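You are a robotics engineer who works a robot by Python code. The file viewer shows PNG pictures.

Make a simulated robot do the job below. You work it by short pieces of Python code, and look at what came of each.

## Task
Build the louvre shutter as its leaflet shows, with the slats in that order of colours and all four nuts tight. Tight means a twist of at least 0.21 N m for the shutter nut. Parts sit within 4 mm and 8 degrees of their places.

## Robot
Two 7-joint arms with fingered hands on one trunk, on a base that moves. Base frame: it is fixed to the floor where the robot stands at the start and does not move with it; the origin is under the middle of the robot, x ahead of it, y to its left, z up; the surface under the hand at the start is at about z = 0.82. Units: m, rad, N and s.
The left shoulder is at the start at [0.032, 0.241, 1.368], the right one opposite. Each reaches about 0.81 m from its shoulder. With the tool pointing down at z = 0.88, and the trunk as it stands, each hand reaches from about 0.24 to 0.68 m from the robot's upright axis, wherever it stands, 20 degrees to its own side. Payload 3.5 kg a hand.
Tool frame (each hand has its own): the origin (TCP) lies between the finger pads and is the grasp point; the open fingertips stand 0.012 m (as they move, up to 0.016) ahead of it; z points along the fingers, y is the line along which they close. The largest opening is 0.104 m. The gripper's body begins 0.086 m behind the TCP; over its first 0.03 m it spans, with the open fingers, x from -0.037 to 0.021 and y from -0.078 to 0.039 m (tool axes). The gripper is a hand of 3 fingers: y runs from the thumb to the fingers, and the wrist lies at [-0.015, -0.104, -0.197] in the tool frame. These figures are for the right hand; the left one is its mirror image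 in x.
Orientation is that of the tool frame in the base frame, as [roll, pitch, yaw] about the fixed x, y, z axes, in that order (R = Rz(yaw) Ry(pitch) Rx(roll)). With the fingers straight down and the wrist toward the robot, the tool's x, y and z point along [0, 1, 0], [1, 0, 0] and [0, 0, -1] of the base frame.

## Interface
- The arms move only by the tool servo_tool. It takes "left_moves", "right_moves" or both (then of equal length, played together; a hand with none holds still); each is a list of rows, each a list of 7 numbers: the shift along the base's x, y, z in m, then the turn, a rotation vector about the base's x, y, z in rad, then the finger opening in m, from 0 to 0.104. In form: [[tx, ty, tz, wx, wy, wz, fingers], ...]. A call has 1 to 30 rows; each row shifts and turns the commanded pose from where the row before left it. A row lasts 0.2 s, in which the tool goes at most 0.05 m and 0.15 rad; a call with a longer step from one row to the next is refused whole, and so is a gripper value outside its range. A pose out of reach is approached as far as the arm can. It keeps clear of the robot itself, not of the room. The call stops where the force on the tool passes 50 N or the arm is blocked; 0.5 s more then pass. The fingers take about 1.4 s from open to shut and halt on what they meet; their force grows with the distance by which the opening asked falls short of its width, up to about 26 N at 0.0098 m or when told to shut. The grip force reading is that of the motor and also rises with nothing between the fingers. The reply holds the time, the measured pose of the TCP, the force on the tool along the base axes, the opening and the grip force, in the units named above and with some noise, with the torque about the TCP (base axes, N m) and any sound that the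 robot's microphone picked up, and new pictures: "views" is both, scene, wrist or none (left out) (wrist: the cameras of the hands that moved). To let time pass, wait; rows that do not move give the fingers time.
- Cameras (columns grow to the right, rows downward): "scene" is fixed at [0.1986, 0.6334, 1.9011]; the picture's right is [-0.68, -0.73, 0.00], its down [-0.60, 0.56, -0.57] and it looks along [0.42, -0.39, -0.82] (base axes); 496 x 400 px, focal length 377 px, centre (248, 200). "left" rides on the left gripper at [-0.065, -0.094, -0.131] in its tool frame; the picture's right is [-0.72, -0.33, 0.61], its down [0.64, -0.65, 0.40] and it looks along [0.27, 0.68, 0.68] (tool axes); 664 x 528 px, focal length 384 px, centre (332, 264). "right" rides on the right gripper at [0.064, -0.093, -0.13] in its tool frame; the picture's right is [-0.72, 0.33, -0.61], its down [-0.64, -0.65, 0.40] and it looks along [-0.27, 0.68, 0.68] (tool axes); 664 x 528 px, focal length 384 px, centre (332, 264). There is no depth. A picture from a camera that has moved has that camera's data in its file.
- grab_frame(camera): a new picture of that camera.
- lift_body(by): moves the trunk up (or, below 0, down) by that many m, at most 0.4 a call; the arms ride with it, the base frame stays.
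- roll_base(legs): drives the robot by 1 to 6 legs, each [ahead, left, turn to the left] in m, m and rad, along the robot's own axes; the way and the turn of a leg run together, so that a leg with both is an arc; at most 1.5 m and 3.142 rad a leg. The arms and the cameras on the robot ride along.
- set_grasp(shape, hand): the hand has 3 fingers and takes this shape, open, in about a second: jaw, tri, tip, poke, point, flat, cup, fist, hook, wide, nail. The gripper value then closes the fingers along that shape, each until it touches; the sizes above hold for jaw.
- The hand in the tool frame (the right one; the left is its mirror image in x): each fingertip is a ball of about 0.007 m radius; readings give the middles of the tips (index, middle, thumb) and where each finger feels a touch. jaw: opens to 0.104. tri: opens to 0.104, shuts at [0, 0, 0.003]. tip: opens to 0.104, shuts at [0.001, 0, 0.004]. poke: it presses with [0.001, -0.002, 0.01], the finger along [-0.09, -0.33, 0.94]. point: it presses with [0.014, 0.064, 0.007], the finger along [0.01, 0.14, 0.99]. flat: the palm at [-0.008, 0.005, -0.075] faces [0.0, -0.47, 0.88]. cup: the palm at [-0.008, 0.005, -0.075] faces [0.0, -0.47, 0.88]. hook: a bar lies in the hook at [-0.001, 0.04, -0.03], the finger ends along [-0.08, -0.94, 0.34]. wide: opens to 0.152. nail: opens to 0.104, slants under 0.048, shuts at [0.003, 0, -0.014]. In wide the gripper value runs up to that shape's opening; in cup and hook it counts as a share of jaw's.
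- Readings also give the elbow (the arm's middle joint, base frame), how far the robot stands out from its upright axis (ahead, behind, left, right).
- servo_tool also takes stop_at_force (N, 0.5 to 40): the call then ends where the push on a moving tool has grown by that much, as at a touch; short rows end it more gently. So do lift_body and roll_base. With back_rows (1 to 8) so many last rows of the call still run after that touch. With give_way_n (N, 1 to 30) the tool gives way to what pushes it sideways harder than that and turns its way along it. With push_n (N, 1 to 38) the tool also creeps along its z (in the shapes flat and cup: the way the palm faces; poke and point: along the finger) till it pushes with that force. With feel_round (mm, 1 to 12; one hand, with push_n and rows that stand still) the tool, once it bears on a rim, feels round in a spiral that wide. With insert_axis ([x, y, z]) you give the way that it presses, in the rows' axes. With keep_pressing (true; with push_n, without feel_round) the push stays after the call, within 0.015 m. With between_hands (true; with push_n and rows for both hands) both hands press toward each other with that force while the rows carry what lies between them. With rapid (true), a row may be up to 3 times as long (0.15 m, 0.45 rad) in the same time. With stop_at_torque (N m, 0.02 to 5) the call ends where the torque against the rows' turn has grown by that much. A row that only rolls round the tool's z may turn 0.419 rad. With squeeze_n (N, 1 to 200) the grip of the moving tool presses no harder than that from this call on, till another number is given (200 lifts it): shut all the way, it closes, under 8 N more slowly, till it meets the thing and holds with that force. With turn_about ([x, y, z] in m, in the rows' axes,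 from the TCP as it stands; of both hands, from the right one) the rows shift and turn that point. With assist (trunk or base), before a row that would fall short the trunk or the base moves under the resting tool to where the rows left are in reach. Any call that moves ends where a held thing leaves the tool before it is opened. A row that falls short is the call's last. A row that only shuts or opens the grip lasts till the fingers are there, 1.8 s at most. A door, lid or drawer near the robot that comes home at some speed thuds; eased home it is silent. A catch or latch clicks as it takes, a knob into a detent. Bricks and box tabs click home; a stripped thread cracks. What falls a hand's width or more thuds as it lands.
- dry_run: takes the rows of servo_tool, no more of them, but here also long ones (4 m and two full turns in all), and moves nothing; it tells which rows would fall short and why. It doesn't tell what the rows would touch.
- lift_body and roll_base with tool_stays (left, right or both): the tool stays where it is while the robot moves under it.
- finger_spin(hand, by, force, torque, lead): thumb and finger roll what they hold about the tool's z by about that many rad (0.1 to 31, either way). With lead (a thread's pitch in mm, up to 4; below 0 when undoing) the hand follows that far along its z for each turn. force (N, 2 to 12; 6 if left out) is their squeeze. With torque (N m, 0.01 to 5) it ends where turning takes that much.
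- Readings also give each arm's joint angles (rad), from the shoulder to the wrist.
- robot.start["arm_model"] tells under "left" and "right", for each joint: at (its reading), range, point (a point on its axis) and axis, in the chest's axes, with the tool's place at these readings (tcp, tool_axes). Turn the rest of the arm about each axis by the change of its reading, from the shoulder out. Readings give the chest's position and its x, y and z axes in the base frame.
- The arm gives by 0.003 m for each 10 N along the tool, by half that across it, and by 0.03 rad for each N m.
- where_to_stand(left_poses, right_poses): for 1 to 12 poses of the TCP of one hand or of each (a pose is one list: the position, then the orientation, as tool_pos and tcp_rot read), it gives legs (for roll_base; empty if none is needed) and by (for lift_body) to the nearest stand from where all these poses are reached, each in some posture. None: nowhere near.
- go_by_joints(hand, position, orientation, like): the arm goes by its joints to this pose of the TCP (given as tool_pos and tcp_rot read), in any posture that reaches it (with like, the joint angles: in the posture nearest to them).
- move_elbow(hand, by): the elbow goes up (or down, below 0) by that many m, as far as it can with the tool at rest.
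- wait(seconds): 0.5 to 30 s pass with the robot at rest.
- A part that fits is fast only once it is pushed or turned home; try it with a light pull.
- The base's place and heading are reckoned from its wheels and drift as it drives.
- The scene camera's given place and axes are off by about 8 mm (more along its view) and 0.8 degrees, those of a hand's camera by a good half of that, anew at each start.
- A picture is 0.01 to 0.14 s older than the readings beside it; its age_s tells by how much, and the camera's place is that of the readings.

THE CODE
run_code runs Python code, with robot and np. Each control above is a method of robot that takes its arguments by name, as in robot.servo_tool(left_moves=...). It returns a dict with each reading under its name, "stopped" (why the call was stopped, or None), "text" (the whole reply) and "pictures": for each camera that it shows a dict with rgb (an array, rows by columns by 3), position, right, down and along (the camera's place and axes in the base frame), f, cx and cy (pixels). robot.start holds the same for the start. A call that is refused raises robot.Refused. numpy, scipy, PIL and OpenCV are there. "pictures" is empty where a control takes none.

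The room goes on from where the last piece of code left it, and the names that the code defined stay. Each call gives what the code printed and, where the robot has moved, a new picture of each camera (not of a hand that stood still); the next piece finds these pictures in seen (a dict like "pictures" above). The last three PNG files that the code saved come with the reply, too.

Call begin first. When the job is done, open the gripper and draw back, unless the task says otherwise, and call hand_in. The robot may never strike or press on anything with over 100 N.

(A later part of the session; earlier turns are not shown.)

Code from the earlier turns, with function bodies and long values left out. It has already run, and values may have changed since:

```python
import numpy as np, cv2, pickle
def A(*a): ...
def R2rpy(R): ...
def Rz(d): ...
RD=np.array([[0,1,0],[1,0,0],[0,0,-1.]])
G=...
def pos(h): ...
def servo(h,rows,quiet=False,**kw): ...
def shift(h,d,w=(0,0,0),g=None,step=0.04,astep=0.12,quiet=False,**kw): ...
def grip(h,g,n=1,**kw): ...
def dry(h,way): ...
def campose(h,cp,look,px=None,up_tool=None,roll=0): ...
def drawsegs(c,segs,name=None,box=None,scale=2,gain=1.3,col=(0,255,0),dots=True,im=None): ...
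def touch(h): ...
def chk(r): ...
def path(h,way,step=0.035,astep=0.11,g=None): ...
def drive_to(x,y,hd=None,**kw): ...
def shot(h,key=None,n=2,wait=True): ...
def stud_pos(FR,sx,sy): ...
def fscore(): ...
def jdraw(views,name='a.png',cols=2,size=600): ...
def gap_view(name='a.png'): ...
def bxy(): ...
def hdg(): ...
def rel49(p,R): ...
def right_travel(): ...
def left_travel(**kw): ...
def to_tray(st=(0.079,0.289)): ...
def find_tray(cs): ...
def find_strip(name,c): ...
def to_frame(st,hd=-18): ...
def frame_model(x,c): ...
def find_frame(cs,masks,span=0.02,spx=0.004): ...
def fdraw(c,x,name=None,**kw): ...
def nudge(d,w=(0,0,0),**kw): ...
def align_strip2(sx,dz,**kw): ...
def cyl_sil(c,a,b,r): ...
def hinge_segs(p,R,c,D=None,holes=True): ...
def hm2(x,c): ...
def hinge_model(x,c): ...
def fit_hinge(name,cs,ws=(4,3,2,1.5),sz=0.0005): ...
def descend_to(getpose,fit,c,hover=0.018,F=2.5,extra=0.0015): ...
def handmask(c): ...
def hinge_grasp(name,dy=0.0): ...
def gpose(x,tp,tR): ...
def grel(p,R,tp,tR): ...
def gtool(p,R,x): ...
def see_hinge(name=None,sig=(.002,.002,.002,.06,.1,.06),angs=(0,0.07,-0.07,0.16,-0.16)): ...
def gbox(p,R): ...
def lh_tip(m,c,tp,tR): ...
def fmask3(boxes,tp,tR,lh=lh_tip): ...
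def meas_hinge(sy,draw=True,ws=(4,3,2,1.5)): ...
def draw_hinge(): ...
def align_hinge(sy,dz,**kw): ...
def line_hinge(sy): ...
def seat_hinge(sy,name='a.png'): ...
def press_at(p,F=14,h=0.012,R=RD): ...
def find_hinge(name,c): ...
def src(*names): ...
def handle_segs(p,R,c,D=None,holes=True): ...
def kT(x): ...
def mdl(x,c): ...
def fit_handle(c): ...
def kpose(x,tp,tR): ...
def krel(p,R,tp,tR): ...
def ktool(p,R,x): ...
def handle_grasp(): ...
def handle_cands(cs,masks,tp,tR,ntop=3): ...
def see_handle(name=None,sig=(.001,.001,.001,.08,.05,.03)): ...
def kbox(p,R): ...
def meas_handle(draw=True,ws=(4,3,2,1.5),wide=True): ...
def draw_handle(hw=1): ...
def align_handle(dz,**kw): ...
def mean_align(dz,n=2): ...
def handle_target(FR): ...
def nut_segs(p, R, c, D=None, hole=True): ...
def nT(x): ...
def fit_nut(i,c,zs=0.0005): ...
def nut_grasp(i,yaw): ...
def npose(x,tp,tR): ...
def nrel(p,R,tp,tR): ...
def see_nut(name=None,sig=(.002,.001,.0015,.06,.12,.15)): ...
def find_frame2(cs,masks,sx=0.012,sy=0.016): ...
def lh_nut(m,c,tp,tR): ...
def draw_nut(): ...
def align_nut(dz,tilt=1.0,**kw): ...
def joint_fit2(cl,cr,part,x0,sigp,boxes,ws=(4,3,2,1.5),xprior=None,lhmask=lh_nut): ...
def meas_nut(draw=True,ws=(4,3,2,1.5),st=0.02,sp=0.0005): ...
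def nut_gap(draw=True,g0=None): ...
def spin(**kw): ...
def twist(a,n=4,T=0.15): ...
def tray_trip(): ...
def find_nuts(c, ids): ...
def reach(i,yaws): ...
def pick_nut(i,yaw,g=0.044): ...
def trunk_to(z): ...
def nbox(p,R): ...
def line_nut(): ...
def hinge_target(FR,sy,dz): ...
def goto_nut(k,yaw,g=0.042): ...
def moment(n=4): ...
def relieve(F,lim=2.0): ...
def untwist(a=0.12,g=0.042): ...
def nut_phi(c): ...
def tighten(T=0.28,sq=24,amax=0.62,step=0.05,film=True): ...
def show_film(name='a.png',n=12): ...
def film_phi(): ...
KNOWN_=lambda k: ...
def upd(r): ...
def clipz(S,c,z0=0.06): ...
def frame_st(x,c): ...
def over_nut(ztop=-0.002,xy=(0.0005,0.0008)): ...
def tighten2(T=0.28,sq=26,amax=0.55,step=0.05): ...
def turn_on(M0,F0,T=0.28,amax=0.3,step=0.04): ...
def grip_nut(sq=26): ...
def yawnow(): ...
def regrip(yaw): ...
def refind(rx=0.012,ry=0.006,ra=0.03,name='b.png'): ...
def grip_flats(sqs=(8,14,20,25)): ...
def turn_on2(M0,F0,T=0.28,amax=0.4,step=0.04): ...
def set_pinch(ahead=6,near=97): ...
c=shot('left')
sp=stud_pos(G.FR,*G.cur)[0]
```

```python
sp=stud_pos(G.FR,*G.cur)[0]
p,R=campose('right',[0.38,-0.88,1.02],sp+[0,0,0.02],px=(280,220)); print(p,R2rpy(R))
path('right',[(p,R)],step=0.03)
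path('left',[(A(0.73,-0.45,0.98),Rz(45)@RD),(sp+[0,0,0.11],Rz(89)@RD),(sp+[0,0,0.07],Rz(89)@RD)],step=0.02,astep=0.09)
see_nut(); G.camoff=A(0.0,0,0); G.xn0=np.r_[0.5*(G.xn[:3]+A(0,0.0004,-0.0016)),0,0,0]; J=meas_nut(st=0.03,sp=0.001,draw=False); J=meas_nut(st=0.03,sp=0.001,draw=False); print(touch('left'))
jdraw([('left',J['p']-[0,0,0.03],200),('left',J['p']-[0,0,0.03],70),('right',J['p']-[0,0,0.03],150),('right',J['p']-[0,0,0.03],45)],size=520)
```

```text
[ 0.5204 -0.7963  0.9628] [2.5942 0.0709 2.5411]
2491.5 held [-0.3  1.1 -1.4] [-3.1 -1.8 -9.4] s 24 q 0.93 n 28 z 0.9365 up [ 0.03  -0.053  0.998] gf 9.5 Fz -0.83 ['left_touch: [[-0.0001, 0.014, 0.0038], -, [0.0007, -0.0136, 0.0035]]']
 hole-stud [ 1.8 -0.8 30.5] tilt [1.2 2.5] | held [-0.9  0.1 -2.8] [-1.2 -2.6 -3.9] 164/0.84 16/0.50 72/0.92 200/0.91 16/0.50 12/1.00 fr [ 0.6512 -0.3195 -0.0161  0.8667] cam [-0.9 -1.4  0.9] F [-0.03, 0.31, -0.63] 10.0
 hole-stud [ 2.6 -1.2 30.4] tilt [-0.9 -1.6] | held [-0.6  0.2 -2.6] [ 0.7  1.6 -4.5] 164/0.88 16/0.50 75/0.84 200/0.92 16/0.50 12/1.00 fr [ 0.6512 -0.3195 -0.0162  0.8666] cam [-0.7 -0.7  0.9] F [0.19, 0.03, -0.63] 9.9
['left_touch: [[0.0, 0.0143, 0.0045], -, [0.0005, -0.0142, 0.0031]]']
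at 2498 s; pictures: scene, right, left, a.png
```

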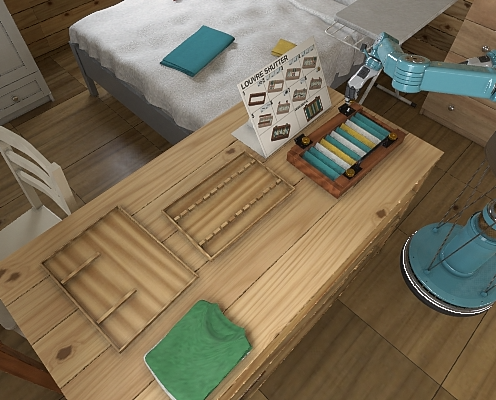

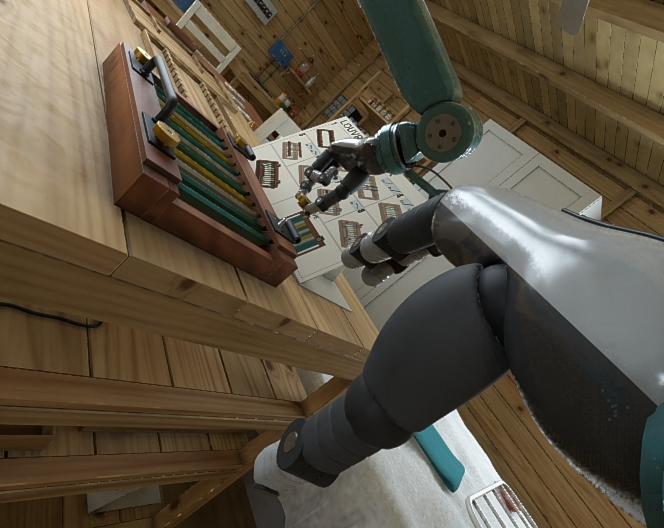

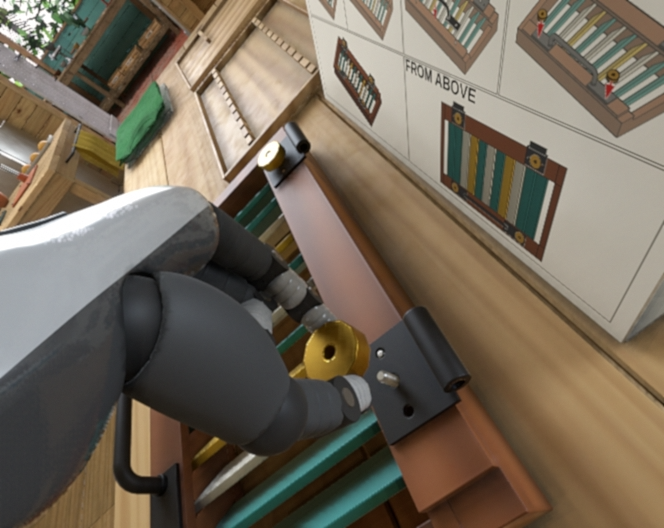

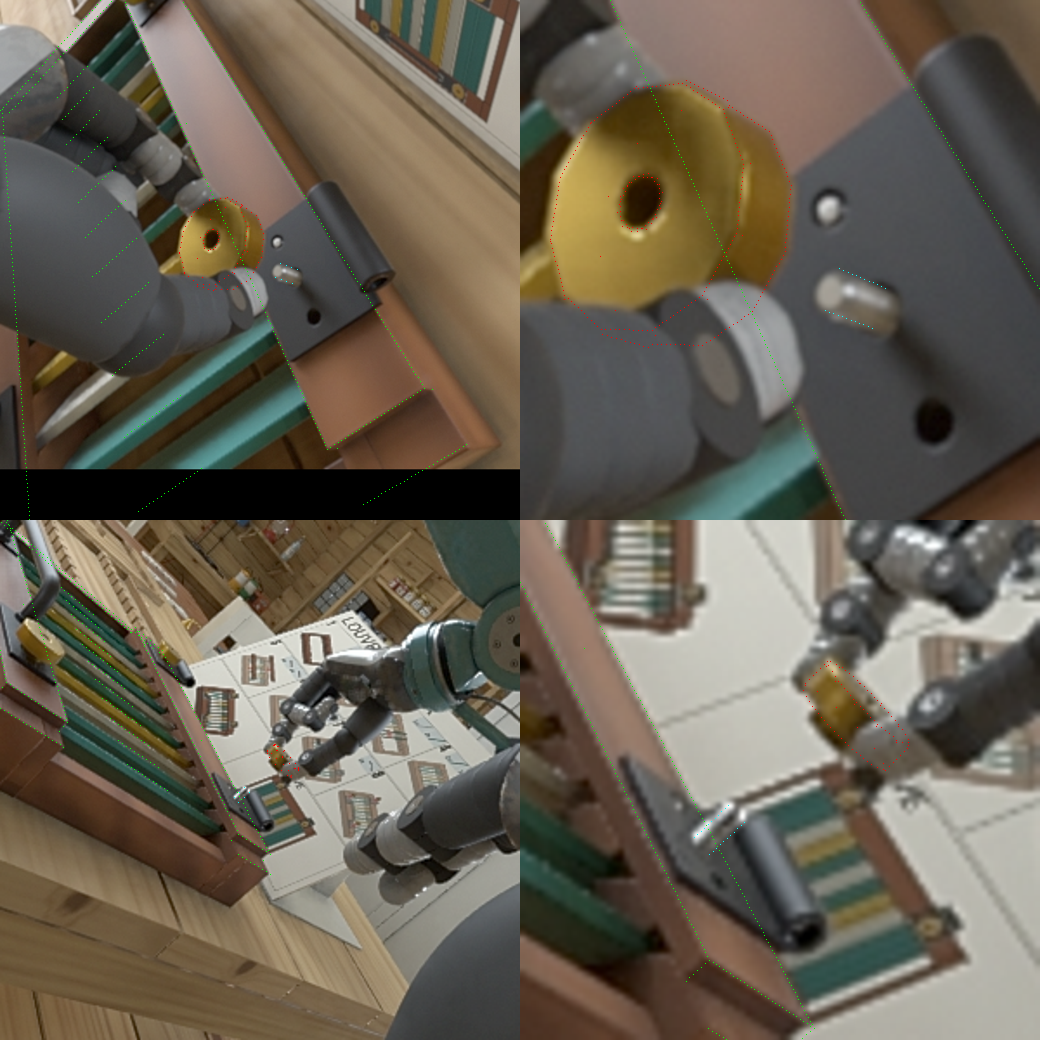

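```python
G.FR[:3]=G.J['X'][:3]; G.xn0=A(-0.0005,0.0003,-0.0023,0,0,0)
line_nut()
if np.linalg.norm(G.J['d'][:2])<0.001:
    r=shift('left',[0,0,-0.011],step=0.001,stop_at_force=2.0); J=meas_nut(draw=False,st=0.06,sp=0.001)
    if J['d'][2]<-0.004: r=servo('left',[[0,0,0,0,0,0,0.0]]*8,push_n=3,give_way_n=1); J=meas_nut(draw=False,st=0.06,sp=0.001)
jdraw([('left',G.J['p']-[0,0,0.01],70),('right',G.J['p']-[0,0,0.01],35)])
```

```text
hole-stud [ 2.3 -1.3 30.2] tilt [-0.5 -1.3] | held [-0.4  0.  -2.3] [ 0.4  1.2 -4.4] 166/0.83 16/0.50 81/0.81 198/0.92 16/0.50 12/1.00 fr [ 0.6512 -0.3195 -0.0159  0.8666] cam [-0.7 -0.7  0.9] F [-0.07, -0.29, -0.76] 10.1
 hole-stud [-1.5  3.8 12. ] tilt [-0.1  1.3] | held [-0.8  0.7 -2.7] [ 0.  -1.4 -6.2] 169/0.87 32/0.75 84/0.89 200/0.92 16/0.50 12/1.00 fr [ 0.6516 -0.3201 -0.0124  0.8675] cam [-1.8 -1.1  0.2] F [0.08, 0.0, -0.56] 9.8
 hole-stud [ 0.3 -1.1  4.9] tilt [1.3 2.6] | held [-0.6  0.2 -2.7] [-1.3 -2.7 -4.6] 168/0.88 0/0.00 87/0.93 198/0.93 16/0.50 12/1.00 fr [ 0.6516 -0.3196 -0.0172  0.8663] cam [-0.9 -0.6  1. ] F [0.02, -0.04, -0.38] 9.5
 hole-stud [ 0.2 -1.1  4.8] tilt [1.3 2.6] | held [-0.6  0.2 -2.6] [-1.3 -2.7 -3.9] 167/0.86 0/0.00 87/0.93 199/0.91 16/0.50 12/1.00 fr [ 0.6516 -0.3196 -0.0172  0.8663] cam [-1.3 -1.7  1.2] F [-0.23, 0.1, -0.96] 10.5
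 hole-stud [-0.7  0.1  3.8] tilt [1.  3.3] | held [ 0.1  0.  -2.9] [-1.  -3.4 -5.3] 155/0.91 0/0.00 87/0.97 200/0.93 16/0.50 12/1.00 fr [ 0.6512 -0.3195 -0.0159  0.867 ] cam [-1.  -1.6  0.6] F [-0.37, -0.13, -0.59] 10.0
L t 2521.1 p [0.7523, -0.451, 0.8966] rpy [-179.9    0.1  178.9] F [-0.6, -0.2, -0.7] M [0.03, -0.01, 0.0] w 0.0214 gf 10.6 
   | left_touch: [[-0.0008, 0.0139, 0.0038], -, [0.0007, -0.0138, 0.002]]
   | left joints allow a turn about the tool's z of: [1.92, -1.047]
 hole-stud [-0.4  1.5 -8.9] tilt [-0.   4.4] | held [-1.1  0.4 -2.3] [ 0.  -4.4 -7.2] 169/0.80 0/0.00 72/0.92 197/0.91 0/0.00 6/1.00 fr [ 0.6509 -0.3194 -0.0172  0.8675] cam [-0.3 -0.8 -0.1] F [-1.44, -0.16, -0.6] 9.8
L t 2526.0 p [0.7529, -0.4507, 0.8951] rpy [180.    0.2 178.9] F [0.2, -0.8, 3.0] M [0.02, 0.02, 0.01] w 0.0212 gf 9.7 
   | left_mean force: [-1.03, -0.88, 1.74]
   | left_touch: [[-0.0012, 0.0141, 0.004], -, [0.0002, -0.0139, 0.0018]]
   | right_mean force: [-0.03, 0.16, 0.18]
   | left joints allow a turn about the tool's z of: [1.92, -1.396]
 hole-stud [-0.5 -0.6 -9.7] tilt [1.6 2.3] | held [-0.9 -0.4 -3.1] [-1.5 -2.5 -5.6] 160/0.86 0/0.00 75/0.84 196/0.92 0/0.00 12/1.00 fr [ 0.6514 -0.3186 -0.0157  0.8669] cam [-0.5 -0.5 -0. ] F [-0.77, -0.32, 2.63] 9.6
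at 2528 s; pictures: scene, left, a.png
```

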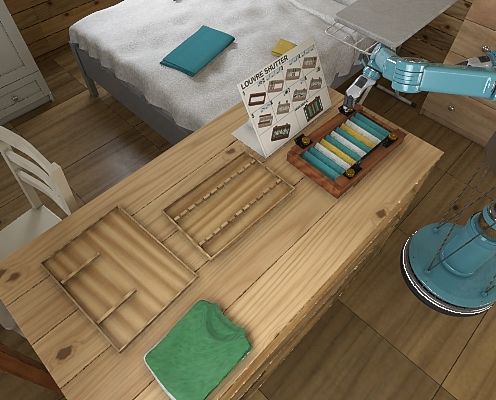

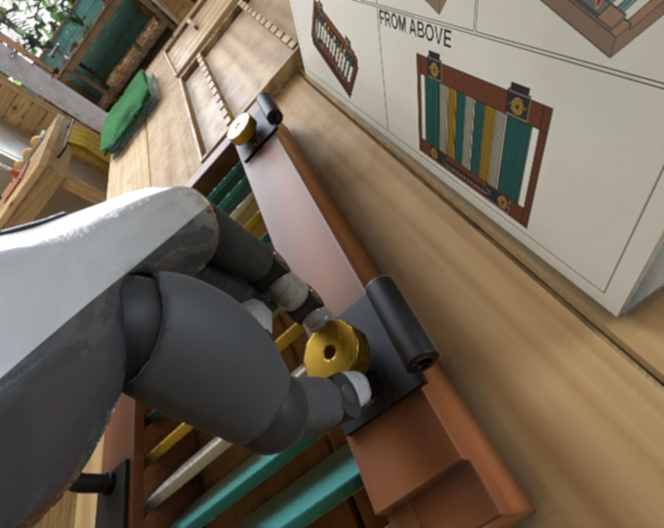

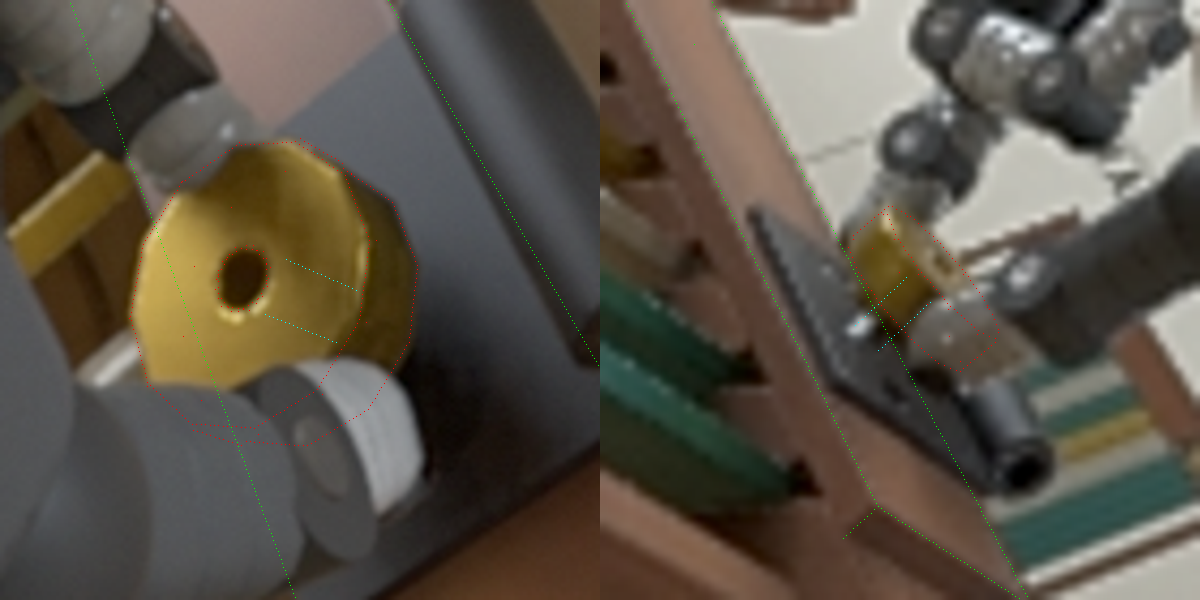

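```python
grip('left',0.040); G.gap=0.005; nut_gap(draw=False); over_nut(-0.0035,(0.0003,0.0005))
r=spin(by=9.4,force=6,lead=0.5); nut_gap(draw=False,g0=(G.gap,G.gap-0.002))
if not r['stopped']:
    over_nut(-0.003,(0.0003,0.0005)); r=spin(by=9.4,force=6,lead=0.6); nut_gap(draw=False,g0=(G.gap,G.gap-0.002))
jdraw([('left',G.J['p']-[0,0,0.01],70),('right',G.J['p']-[0,0,0.01],35)])
```

```text
L t 2531.8 p [0.7532, -0.4521, 0.8938] rpy [-179.9    0.1  178.9] F [0.7, 0.7, -0.2] M [-0.02, -0.03, 0.03] w 0.0404 gf 0.1 
   | left_mean force: [-0.11, 0.13, 0.78]
   | right_mean force: [0.15, 0.14, 0.01]
   | left joints allow a turn about the tool's z of: [1.92, -1.396]
 gap 5.4 mm phi 25 off [-0.1 -0.7] nut top in tool [-0.5 -0.1 -4.5] 151/0.86 96/0.75 198/0.92 12/1.00 fr [ 0.6509 -0.3194 -0.0169  0.8672]
 gap 5.8 mm phi 23 off [0.1 0.6] nut top in tool [ 0.4 -0.9 -4.5] 157/0.79 81/0.96 200/0.93 12/1.00 fr [ 0.6514 -0.3204 -0.0155  0.8672]
 gap 5.9 mm phi 22 off [0.1 0.3] nut top in tool [ 0.  -1.4 -3.1] 154/0.84 102/0.76 199/0.93 12/1.00 fr [ 0.6507 -0.3205 -0.0158  0.8689]
 gap 5.7 mm phi 24 off [0.  0.2] nut top in tool [-0.   0.6 -3.3] 144/0.78 96/0.91 199/0.93 6/1.00 fr [ 0.6515 -0.3198 -0.0167  0.8673]
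t 2581.9 [ 0.7533 -0.4523  0.8953] w 0.0328 | fingers rolled: 9.39 | strokes: 16 | stopped None []
 gap 3.5 mm phi 0 off [ 0.  -0.5] nut top in tool [ 0.   1.4 -1.5] 150/0.87 81/0.93 200/0.93 9/1.00 fr [ 0.6515 -0.3186 -0.016   0.8671]
 gap 3.6 mm phi 8 off [ 0.1 -0.3] nut top in tool [-0.1 -0.3 -3.2] 152/0.80 75/0.72 199/0.92 6/1.00 fr [ 0.6515 -0.32   -0.0166  0.8673]
t 2624.0 [ 0.7539 -0.4516  0.8926] w 0.0334 | fingers rolled: 9.372 | strokes: 16 | stopped None []
 gap 2.3 mm phi 29 off [0.  0.2] nut top in tool [-0.4  0.4 -2.6] 155/0.77 75/0.88 197/0.92 6/1.00 fr [ 0.6522 -0.3199 -0.0162  0.8675]
at 2626 s; pictures: scene, left, a.png
```

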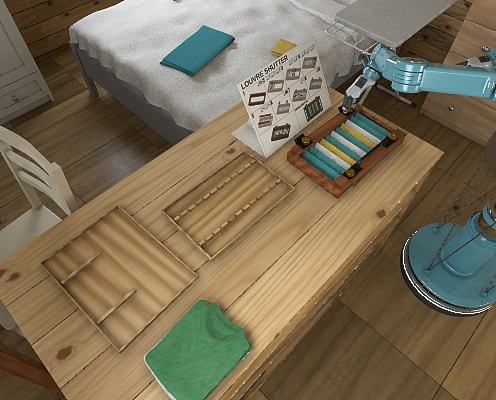

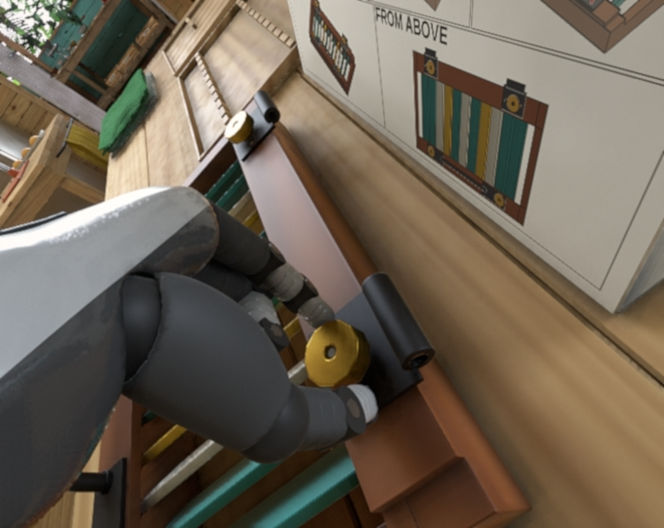

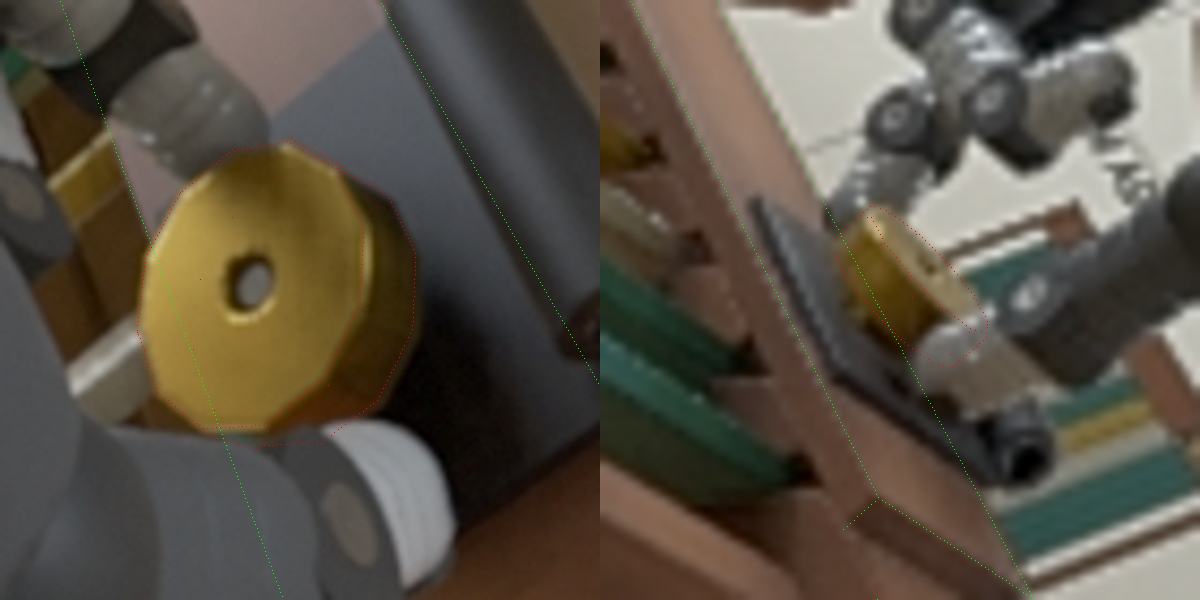

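```python
for k in range(5):
    r=spin(by=1.8,force=6)
    if r['stopped'] or r['fingers rolled']<1.6: break
nut_gap(draw=False,g0=(G.gap,G.gap-0.001))
jdraw([('left',G.J['p']-[0,0,0.01],70),('right',G.J['p']-[0,0,0.01],35)])
```

```text
t 2639.6 [ 0.7539 -0.4517  0.8925] w 0.0314 | fingers rolled: 1.763 | strokes: 4 | stopped None []
t 2653.0 [ 0.754  -0.4517  0.8926] w 0.0323 | fingers rolled: 1.763 | strokes: 5 | stopped None []
t 2660.7 [ 0.7539 -0.4517  0.8926] w 0.0292 | fingers rolled: 1.222 | strokes: 2 | stopped: it turns too hard, or the strokes slip, at about 0.17 N m | stopped it turns too hard, or the strokes slip, at about 0.17 N m []
 gap 1.3 mm phi 4 off [0.1 0.2] nut top in tool [-0.4  0.4 -1.7] 151/0.76 84/0.82 199/0.92 9/1.00 fr [ 0.6521 -0.3199 -0.0161  0.8675]
at 2663 s; pictures: scene, a.png
```

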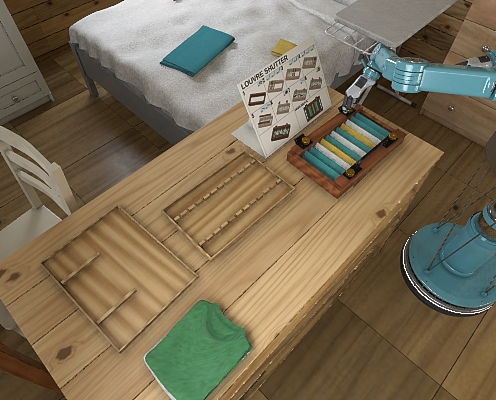

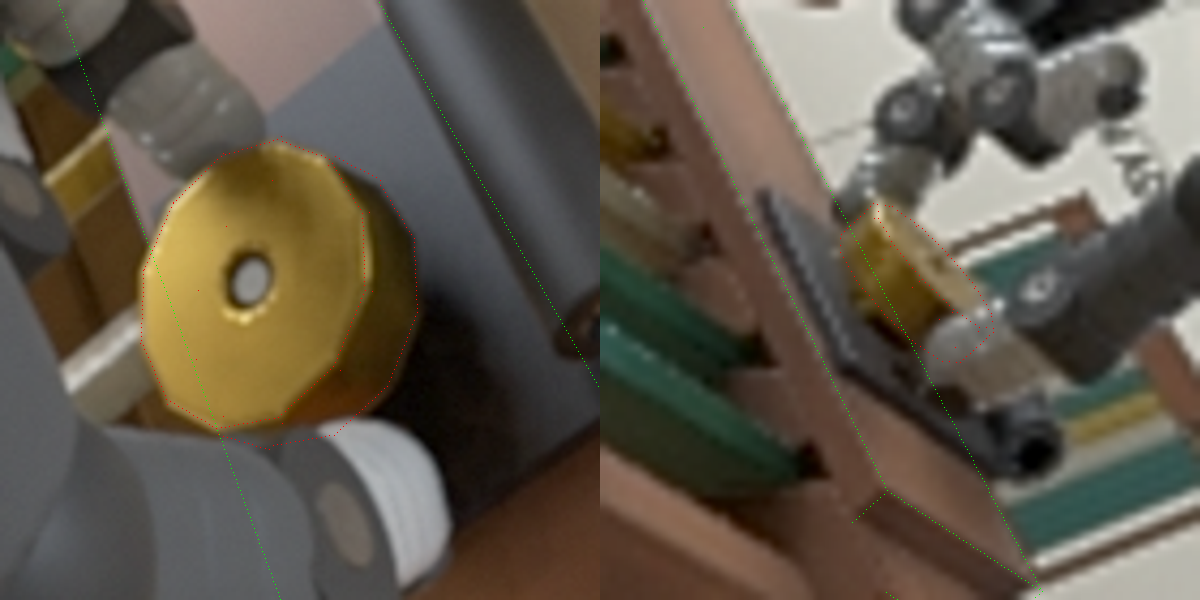

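```python
set_pinch(ahead=2,near=100); g_=grip_flats((8,13,17))
if g_: ok=turn_on2(*g_,amax=np.radians(yawnow()-68),step=0.045); print(ok); film_phi()
```

```text
flats 7.0 yaw 95.0
 gap 1.0 mm phi 3 off [-0.3 -0.7] nut top in tool [-0.1  1.4 -2.3] 187/0.78 102/0.71 199/0.91 9/1.00 fr [ 0.6512 -0.3189 -0.0153  0.8666]
 gap 1.0 mm phi 2 off [-0.3 -0.8] nut top in tool [-0.1  1.3 -2.5] 183/0.77 99/0.58 200/0.91 9/1.00 fr [ 0.6513 -0.319  -0.0155  0.8668]
 rest [ 0.    -0.016 -0.018] [-0.1  0.1  0.1] []
 sq 8 Mz 0.033 f tool [ 0.7  2.1 -0. ] 7.8 0.0213 ['left_touch: [[-0.0008, 0.0148, 0.0038], -, [0.0, -0.0128, 0.0031]]']
 sq 13 Mz 0.058 f tool [0.7 1.5 0.4] 12.8 0.0218 ['left_touch: [[-0.0006, 0.0145, 0.0042], -, [-0.0002, -0.0139, 0.0031]]']
 sq 17 Mz 0.123 f tool [ 2.5 -1.3 -0.2] 17.7 0.0213 ['left_touch: [[-0.002, 0.0138, 0.0043], -, [0.0002, -0.014, 0.0034]]']
  a 0.04 yaw 92.8 Mz 0.089 [ 4.  -1.9  0.3] gf 16.8 w 0.0214 [(-2.6, 4.3), None, (-0.8, 2.6)] [0. 0. 0.]
  a 0.09 yaw 90.4 Mz 0.149 [ 2.  -1.4  0. ] gf 16.9 w 0.0214 [(-2.7, 3.7), None, (-0.5, 3.0)] [0.8 0.  0. ]
  a 0.14 yaw 87.4 Mz 0.139 [ 1.3 -0.1  2.7] gf 17.1 w 0.0214 [(-1.6, 4.0), None, (-1.1, 2.8)] [0.8 0.  0. ]
  a 0.18 yaw 84.9 Mz 0.149 [-2.8  2.   0.1] gf 17.0 w 0.0214 [(-1.6, 4.1), None, (-1.6, 3.5)] [0.8 0.  0. ]
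  a 0.22 yaw 82.3 Mz 0.154 [ 0.1 -0.   0.4] gf 16.7 w 0.0214 [(-2.1, 4.0), None, (0.4, 3.4)] [0.2 0.6 0. ]
  a 0.27 yaw 80.0 Mz 0.159 [1.1 0.2 0. ] gf 17.3 w 0.0212 [(-1.3, 4.4), None, (-0.8, 2.2)] [0.2 0.6 0. ]
  a 0.31 yaw 77.2 Mz 0.189 [ 2.2 -1.6  0.8] gf 16.9 w 0.0213 [(-1.7, 4.3), None, (-1.2, 2.7)] [0.2 0.6 0. ]
  a 0.36 yaw 74.6 Mz 0.194 [ 2.2 -2.3  2.4] gf 17.0 w 0.0211 [(-1.9, 4.0), None, (0.0, 3.0)] [0.2 0.6 0. ]
  a 0.40 yaw 72.3 Mz 0.184 [ 3.9 -1.8  0.6] gf 17.4 w 0.0212 [(-2.0, 3.6), None, (0.2, 3.1)] [ 0.2 -0.1  0. ]
  a 0.45 yaw 69.4 Mz 0.149 [ 2.3 -0.7  2.6] gf 16.8 w 0.0215 [(-3.0, 3.7), None, (-1.4, 3.1)] [ 1.  -0.1  0. ]
  a 0.49 yaw 66.8 Mz 0.194 [ 3.1 -0.4  2. ] gf 17.2 w 0.0205 [(-2.3, 5.2), None, (-1.4, 3.0)] [ 1.  -0.1  0. ]
False
 nut angle [4.4, 4.5, 2.0, -1.7, -4.1, -6.8, -8.6, -11.9, -14.4, -16.9, -18.9]
at 2737 s; pictures: scene, left
```

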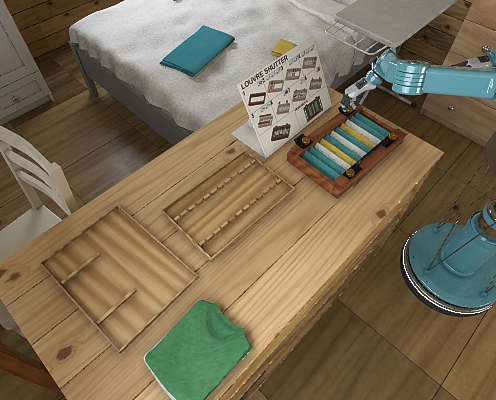

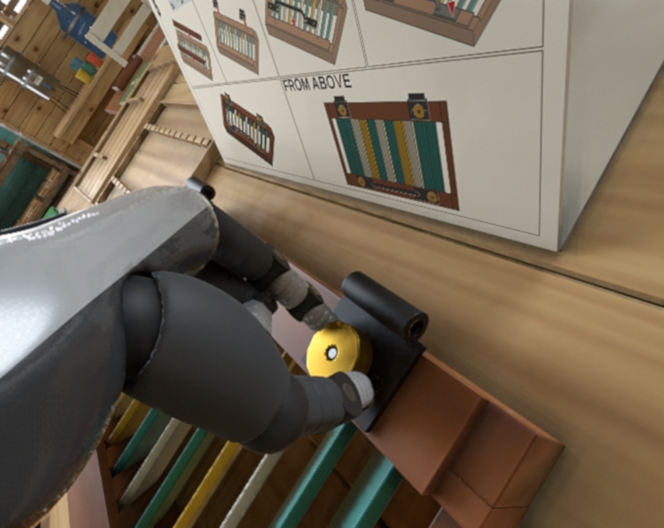

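```python
untwist(0.08,0.039); chk(shift('left',[0,0,0],[0,0,0.3],astep=0.08,stop_at_force=3,quiet=True)); nut_gap(draw=False,g0=(G.gap,)); G.FR[:2]=G.J['X'][:2]
set_pinch(ahead=2,near=100); g_=grip_flats((8,13,17))
if g_: ok=turn_on2(*g_,amax=np.radians(yawnow()-68),step=0.045); print(ok); film_phi()
```

```text
gap 2.2 mm phi 8 off [0.2 0.2] nut top in tool [-1.1 -0.9 -1.8] 162/0.79 105/0.74 196/0.92 3/0.00 fr [ 0.6523 -0.3199 -0.0161  0.8673]
 flats 12.4 yaw 100.4
 gap 1.6 mm phi 14 off [ 0.2 -0.5] nut top in tool [-1.8 -1.  -2.4] 197/0.80 102/0.76 199/0.92 6/1.00 fr [ 0.6524 -0.3195 -0.0151  0.867 ]
 gap 1.5 mm phi 12 off [ 0.1 -0.4] nut top in tool [ 0.2  0.1 -2.2] 195/0.80 108/0.78 198/0.91 6/1.00 fr [ 0.6517 -0.3199 -0.014   0.868 ]
 rest [ 0.008 -0.004 -0.   ] [ 0.1 -0.1  0. ] []
 sq 8 Mz -0.035 f tool [-2.   3.4  0.4] 7.8 0.0227 ['left_touch: [[0.0024, 0.0146, 0.0046], -, [0.0015, -0.0145, 0.0037]]']
 sq 13 Mz 0.010 f tool [-0.1  1.4 -0.6] 5.6 0.0224 ['left_touch: [[0.0015, 0.0148, 0.0056], -, [0.0015, -0.0147, 0.0032]]']
 sq 17 Mz -0.030 f tool [-0.5  1.5 -0.1] 7.6 0.0217 ['left_touch: [[0.0017, 0.0149, 0.0041], -, [0.001, -0.0151, 0.0029]]']
  a 0.04 yaw 97.8 Mz 0.000 [-2.   1.1 -0.5] gf 7.9 w 0.0233 [(2.3, 3.7), None, (1.2, 2.4)] [0. 0. 0.]
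  a 0.09 yaw 95.5 Mz 0.080 [-3.7  0.4 -0.6] gf 17.3 w 0.0222 [(0.5, 4.4), None, (1.7, 3.2)] [0. 0. 0.]
  a 0.14 yaw 93.0 Mz 0.090 [-3.2 -0.8  0.4] gf 17.0 w 0.0225 [(1.2, 3.5), None, (1.8, 2.2)] [-0.7  0.   0. ]
  a 0.18 yaw 90.2 Mz 0.115 [-2.6 -0.2  0.3] gf 16.5 w 0.0223 [(1.0, 4.2), None, (0.7, 2.3)] [-1.4  0.   0. ]
  a 0.22 yaw 87.7 Mz 0.150 [-3.3 -1.3 -0. ] gf 17.6 w 0.0223 [(1.9, 3.9), None, (-0.7, 1.8)] [-1.4  0.   0. ]
  a 0.27 yaw 85.0 Mz 0.070 [-1.   1.4  0.5] gf 16.6 w 0.0222 [(1.4, 3.5), None, (1.6, 1.3)] [-1.4  0.   0. ]
  a 0.31 yaw 82.4 Mz -0.020 [ 2.3 -0.9 -0.2] gf 17.1 w 0.0212 [(0.8, 4.2), None, (-1.1, 3.5)] [-1.4  0.   0. ]
  a 0.36 yaw 79.8 Mz 0.065 [ 2.8 -0.9 -1.4] gf 17.6 w 0.0209 [(-0.5, 3.9), None, (-0.8, 2.9)] [-1.4  0.   0. ]
  a 0.40 yaw 77.2 Mz 0.085 [ 2.3 -1.9  0.2] gf 16.9 w 0.0201 [(-0.4, 4.0), None, (-1.2, 3.4)] [-1.4  0.   0. ]
  a 0.45 yaw 74.9 Mz 0.100 [0.2 0.1 0.1] gf 17.2 w 0.0202 [(-0.6, 3.7), None, (-1.4, 3.3)] [-1.4  0.   0. ]
  a 0.49 yaw 72.4 Mz 0.185 [ 0.  -0.5 -0.1] gf 17.4 w 0.0201 [(0.9, 4.2), None, (-1.5, 2.5)] [-1.4  0.   0. ]
  a 0.54 yaw 69.7 Mz 0.195 [0.  0.4 0.7] gf 17.0 w 0.0199 [(0.2, 4.6), None, (0.1, 3.8)] [-1.4  0.   0. ]
  a 0.58 yaw 67.0 Mz 0.195 [-0.  -0.5  0.6] gf 16.9 w 0.0197 [(-0.9, 4.2), None, (0.4, 3.0)] [-1.4  0.   0. ]
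False
 nut angle [11.7, 11.5, 10.2, 11.1, 11.2, 10.4, 13.1, 12.9, 13.9, 12.3, 10.2, 7.7, 2.6]
at 2825 s; pictures: scene
```

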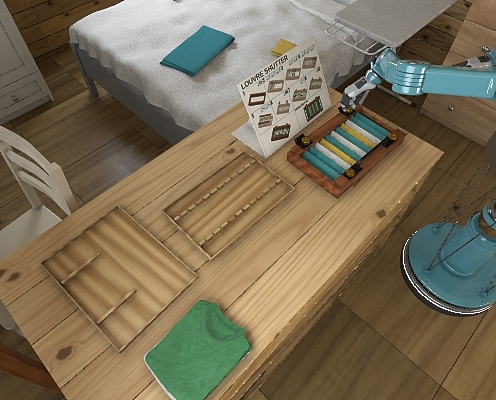

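```python
untwist(0.08,0.037); chk(shift('left',[0,0,0],[0,0,0.36],astep=0.08,stop_at_force=3,quiet=True)); nut_gap(draw=False,g0=(G.gap,)); G.FR[:2]=G.J['X'][:2]
G.film=[(shot('left'),None),(shot('left'),None)]; film_phi(); show_film()
```

```text
gap 2.0 mm phi 5 off [0.3 0.2] nut top in tool [ 1.4 -1.5 -1.4] 160/0.78 87/0.90 203/0.91 3/0.00 fr [ 0.6517 -0.3203 -0.0161  0.8684]
 nut angle [6.9, 6.8]
film [0 1]
at 2839 s; pictures: scene, left, a.png
```

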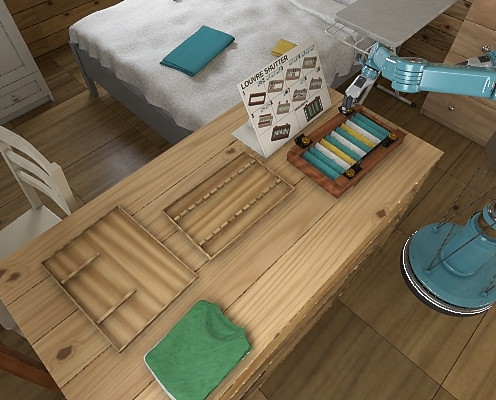

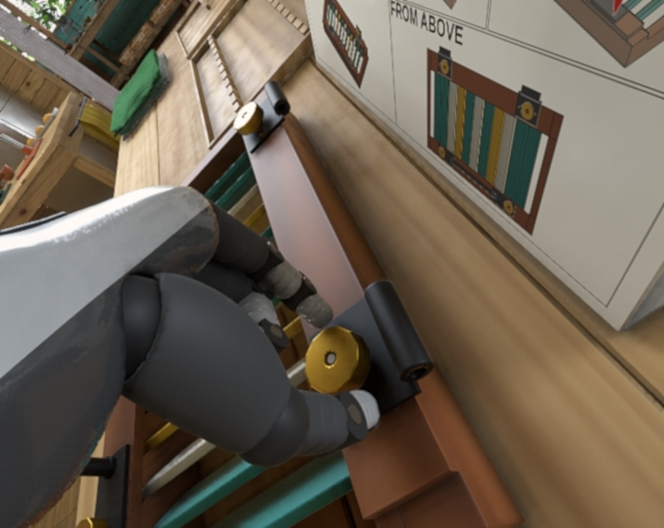

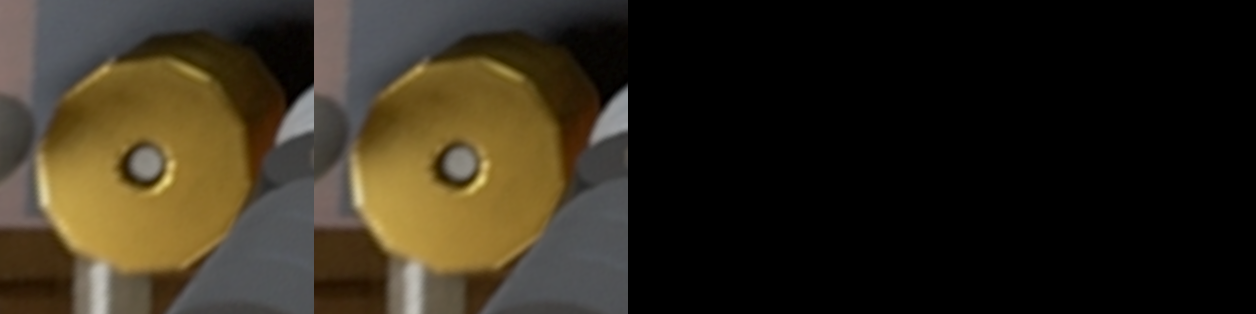

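```python
chk(shift('left',[0,0,0],[0,0,np.radians(94-yawnow())],astep=0.08,quiet=True)); nut_gap(draw=False,g0=(0.0015,)); over_nut(-0.0023,(-0.0003,0.0011))
g_=grip_flats((8,13,17))
if g_: ok=turn_on2(*g_,amax=np.radians(yawnow()-67),step=0.045); print(ok); film_phi()
```

```text
gap 1.2 mm phi 6 off [0.2 0.2] nut top in tool [ 1.3 -1.4 -2.5] 164/0.84 90/0.80 203/0.90 12/1.00 fr [ 0.6522 -0.32   -0.0165  0.8686]
 gap 1.2 mm phi 2 off [ 0.2 -0. ] nut top in tool [-0.1  1.2 -2.6] 162/0.85 102/0.79 202/0.90 9/1.00 fr [ 0.6519 -0.3205 -0.0174  0.8684]
 rest [0.024 0.006 0.01 ] [ 0.1 -0.   0.7] []
 sq 8 Mz -0.040 f tool [-0.6  2.5  1.1] 7.6 0.025 ['left_touch: [[0.0008, 0.0165, 0.0049], -, [0.0007, -0.0123, 0.0034]]']
 sq 13 Mz -0.020 f tool [-0.4  0.8  0.1] 9.3 0.023 ['left_touch: [[0.001, 0.0163, 0.0053], -, [0.0011, -0.0146, 0.0029]]']
 sq 17 Mz -0.015 f tool [-2.2  1.6  1. ] 16.1 0.023 ['left_touch: [[0.0017, 0.0165, 0.0047], -, [0.001, -0.0142, 0.0028]]']
  a 0.04 yaw 91.4 Mz 0.020 [-2.6 -0.4 -0.2] gf 17.0 w 0.023 [(0.7, 4.0), None, (-0.2, 2.9)] [0. 0. 0.]
  a 0.09 yaw 89.2 Mz 0.065 [-3.2 -1.3  0.6] gf 17.3 w 0.0226 [(0.9, 3.7), None, (0.0, 3.3)] [-0.5  0.   0. ]
  a 0.14 yaw 86.4 Mz -0.060 [-2.5 -1.4  0.6] gf 17.2 w 0.022 [(1.2, 3.4), None, (0.0, 1.5)] [-1.2  0.   0. ]
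  a 0.18 yaw 83.7 Mz -0.025 [ 2.6 -2.6  0.1] gf 17.3 w 0.0225 [(0.0, 3.9), None, (-0.5, 2.0)] [-1.2  0.   0. ]
  a 0.22 yaw 81.5 Mz -0.030 [ 3.9 -0.4 -0.1] gf 16.8 w 0.0225 [(-0.4, 4.0), None, (-0.8, 2.2)] [-1.2 -0.8  0. ]
  a 0.27 yaw 78.6 Mz 0.055 [0.6 0.2 0.7] gf 14.5 w 0.0231 [(0.1, 3.4), None, (-1.2, 2.9)] [-1.2 -0.8  0. ]
  a 0.31 yaw 76.0 Mz 0.045 [ 0.1 -0.5  0.2] gf 16.5 w 0.0219 [(-0.5, 3.9), None, (-0.4, 2.3)] [-1.2 -0.8  0. ]
  a 0.36 yaw 73.4 Mz 0.110 [ 2.  -1.7  0.6] gf 16.6 w 0.0221 [(-0.4, 4.2), None, (-0.4, 3.4)] [-1.2 -0.8  0. ]
  a 0.40 yaw 71.3 Mz 0.110 [ 0.7 -0.9  0.1] gf 17.1 w 0.0219 [(0.6, 3.7), None, (-0.1, 3.4)] [-1.2 -0.8  0. ]
  a 0.45 yaw 68.8 Mz 0.175 [ 1.4 -0.6  0.8] gf 17.0 w 0.0224 [(0.3, 4.1), None, (-0.6, 1.7)] [-1.2 -0.8  0. ]
  a 0.49 yaw 66.0 Mz 0.175 [ 0.6 -0.8  0.6] gf 17.5 w 0.0226 [(-1.8, 4.3), None, (0.9, 2.1)] [-1.2 -0.8  0. ]
False
 nut angle [6.1, 5.6, 6.7, 6.9, 4.9, 5.7, 7.2, 8.0, 10.1, 12.2, 1.8]
at 2911 s; pictures: scene, left
```

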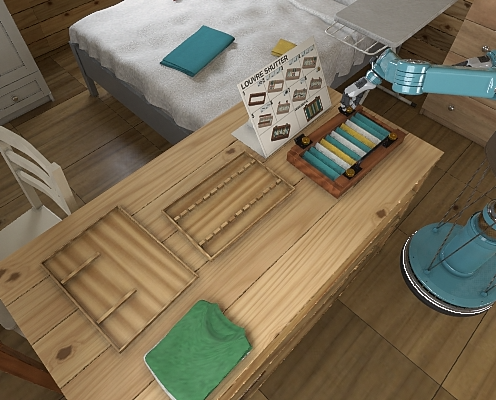

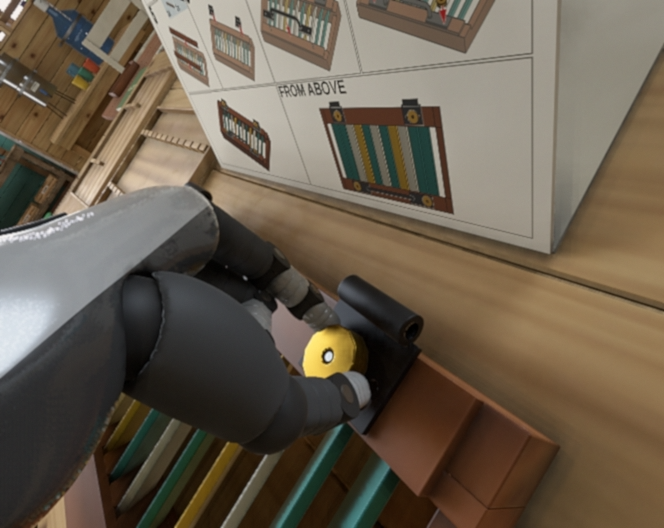

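```python
servo('left',[[0,0,0,0,0,0,0.0]]*2,quiet=True,squeeze_n=19); print(moment(4),touch('left'))
G.film=[]; ok=turn_on2(*g_,amax=0.17,step=0.045); print(ok); film_phi(); show_film()
```

```text
(array([ 0.03  , -0.0175,  0.1   ]), array([ 1.075,  0.325, -0.15 ])) ['left_touch: [[0.0003, 0.0149, 0.0043], -, [0.0013, -0.0126, 0.0035]]']
  a 0.04 yaw 63.6 Mz 0.160 [ 0.5 -0.6  0.9] gf 18.4 w 0.0218 [(-0.5, 3.3), None, (0.2, 2.3)] [0. 0. 0.]
  a 0.09 yaw 61.0 Mz 0.215 [ 1.1 -0.9  0.5] gf 19.3 w 0.0221 [(0.0, 4.4), None, (-1.0, 1.7)] [0. 0. 0.]
  a 0.14 yaw 58.5 Mz 0.220 [ 0.7 -0.6  0.7] gf 19.3 w 0.0224 [(0.8, 3.7), None, (0.7, 1.1)] [0. 0. 0.]
  a 0.18 yaw 56.0 Mz 0.230 [-0.8 -1.5  1.5] gf 18.9 w 0.0224 [(0.2, 3.7), None, (0.5, 1.7)] [0. 0. 0.]
False
 nut angle [7.3, 4.1, 0.8, 1.7]
film [0 1 2 3]
at 2932 s; pictures: scene, left, a.png
```

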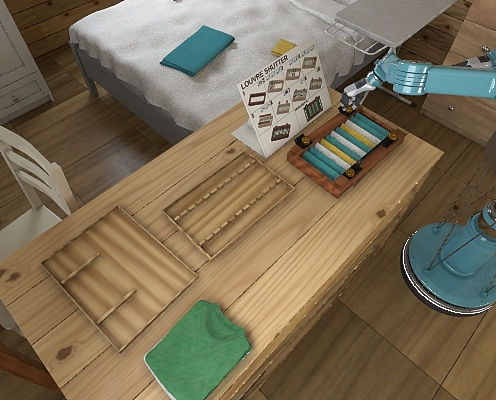

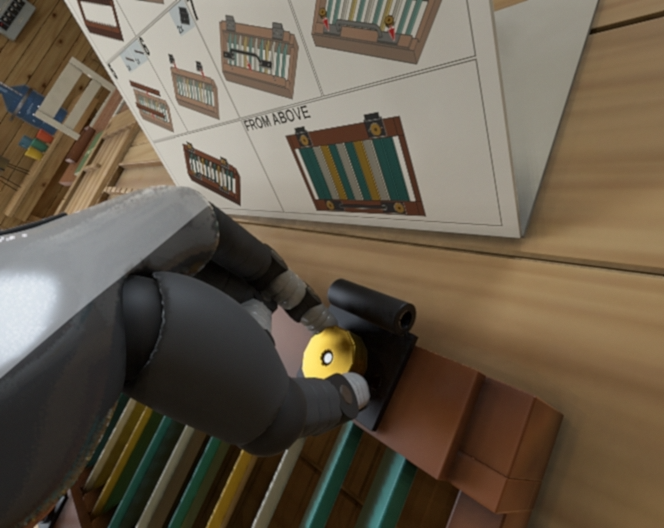

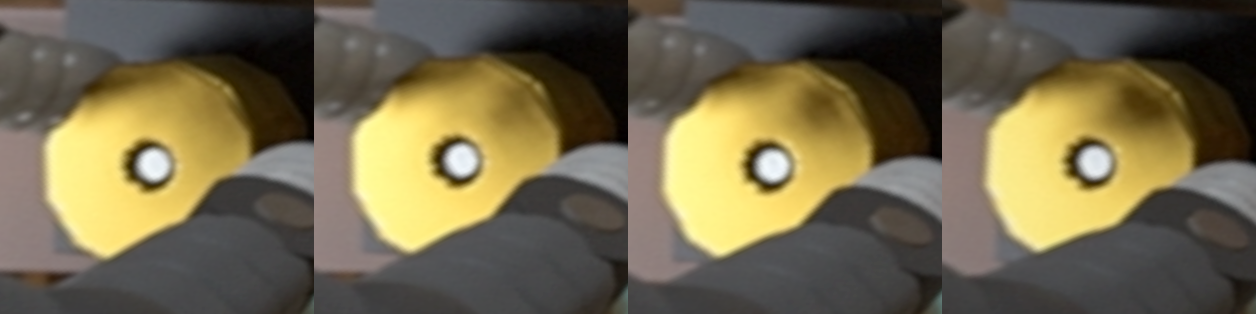

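```python
servo('left',[[0,0,0,0,0,0.04,0.0]]*3,quiet=True); servo('left',[[0,0,0,0,0,0,0.036]],quiet=True); G.grip['left']=0.036
chk(shift('left',[0,0,0],[0,0,np.radians(92-yawnow())],astep=0.08,stop_at_force=3,quiet=True)); nut_gap(draw=False,g0=(0.0015,)); G.FR[:2]=G.J['X'][:2]
G.film=[(shot('left'),None)]; film_phi()
chk(shift('left',[0,0,0],[0,0,np.radians(113-yawnow())],astep=0.06,stop_at_force=3,quiet=True)); nut_gap(draw=False,g0=(0.0015,)); over_nut(-0.002,(-0.0005,0.0008)); print(touch('left'))
jdraw([('left',G.J['p']-[0,0,0.01],90),('right',G.J['p']-[0,0,0.01],35)])
```

```text
gap 1.5 mm phi 28 off [0.1 0.3] nut top in tool [ 1.8  0.5 -1.6] 156/0.77 81/0.81 202/0.90 6/1.00 fr [ 0.6516 -0.321  -0.0154  0.8677]
 nut angle [-3.0]
 gap 0.4 mm phi 29 off [-0.1 -0.5] nut top in tool [0.3 1.4 0.2] 273/0.84 99/0.88 198/0.91 6/1.00 fr [ 0.6513 -0.3198 -0.0143  0.8677]
 gap 0.5 mm phi 28 off [-0.1 -0.6] nut top in tool [ 0.4  1.4 -2.6] 273/0.85 102/0.91 199/0.91 12/1.00 fr [ 0.6518 -0.3197 -0.0143  0.8667]
 gap 0.3 mm phi 11 off [-0.  -0.2] nut top in tool [ 0.3  1.3 -1.3] 251/0.82 84/0.86 197/0.92 6/1.00 fr [ 0.6517 -0.3189 -0.0157  0.8667]
 gap 0.5 mm phi 22 off [-0.  -0.6] nut top in tool [ 0.2  1.4 -2.3] 277/0.84 87/0.76 199/0.91 12/1.00 fr [ 0.6513 -0.3194 -0.0147  0.8671]
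[]
at 2960 s; pictures: scene, left, a.png
```

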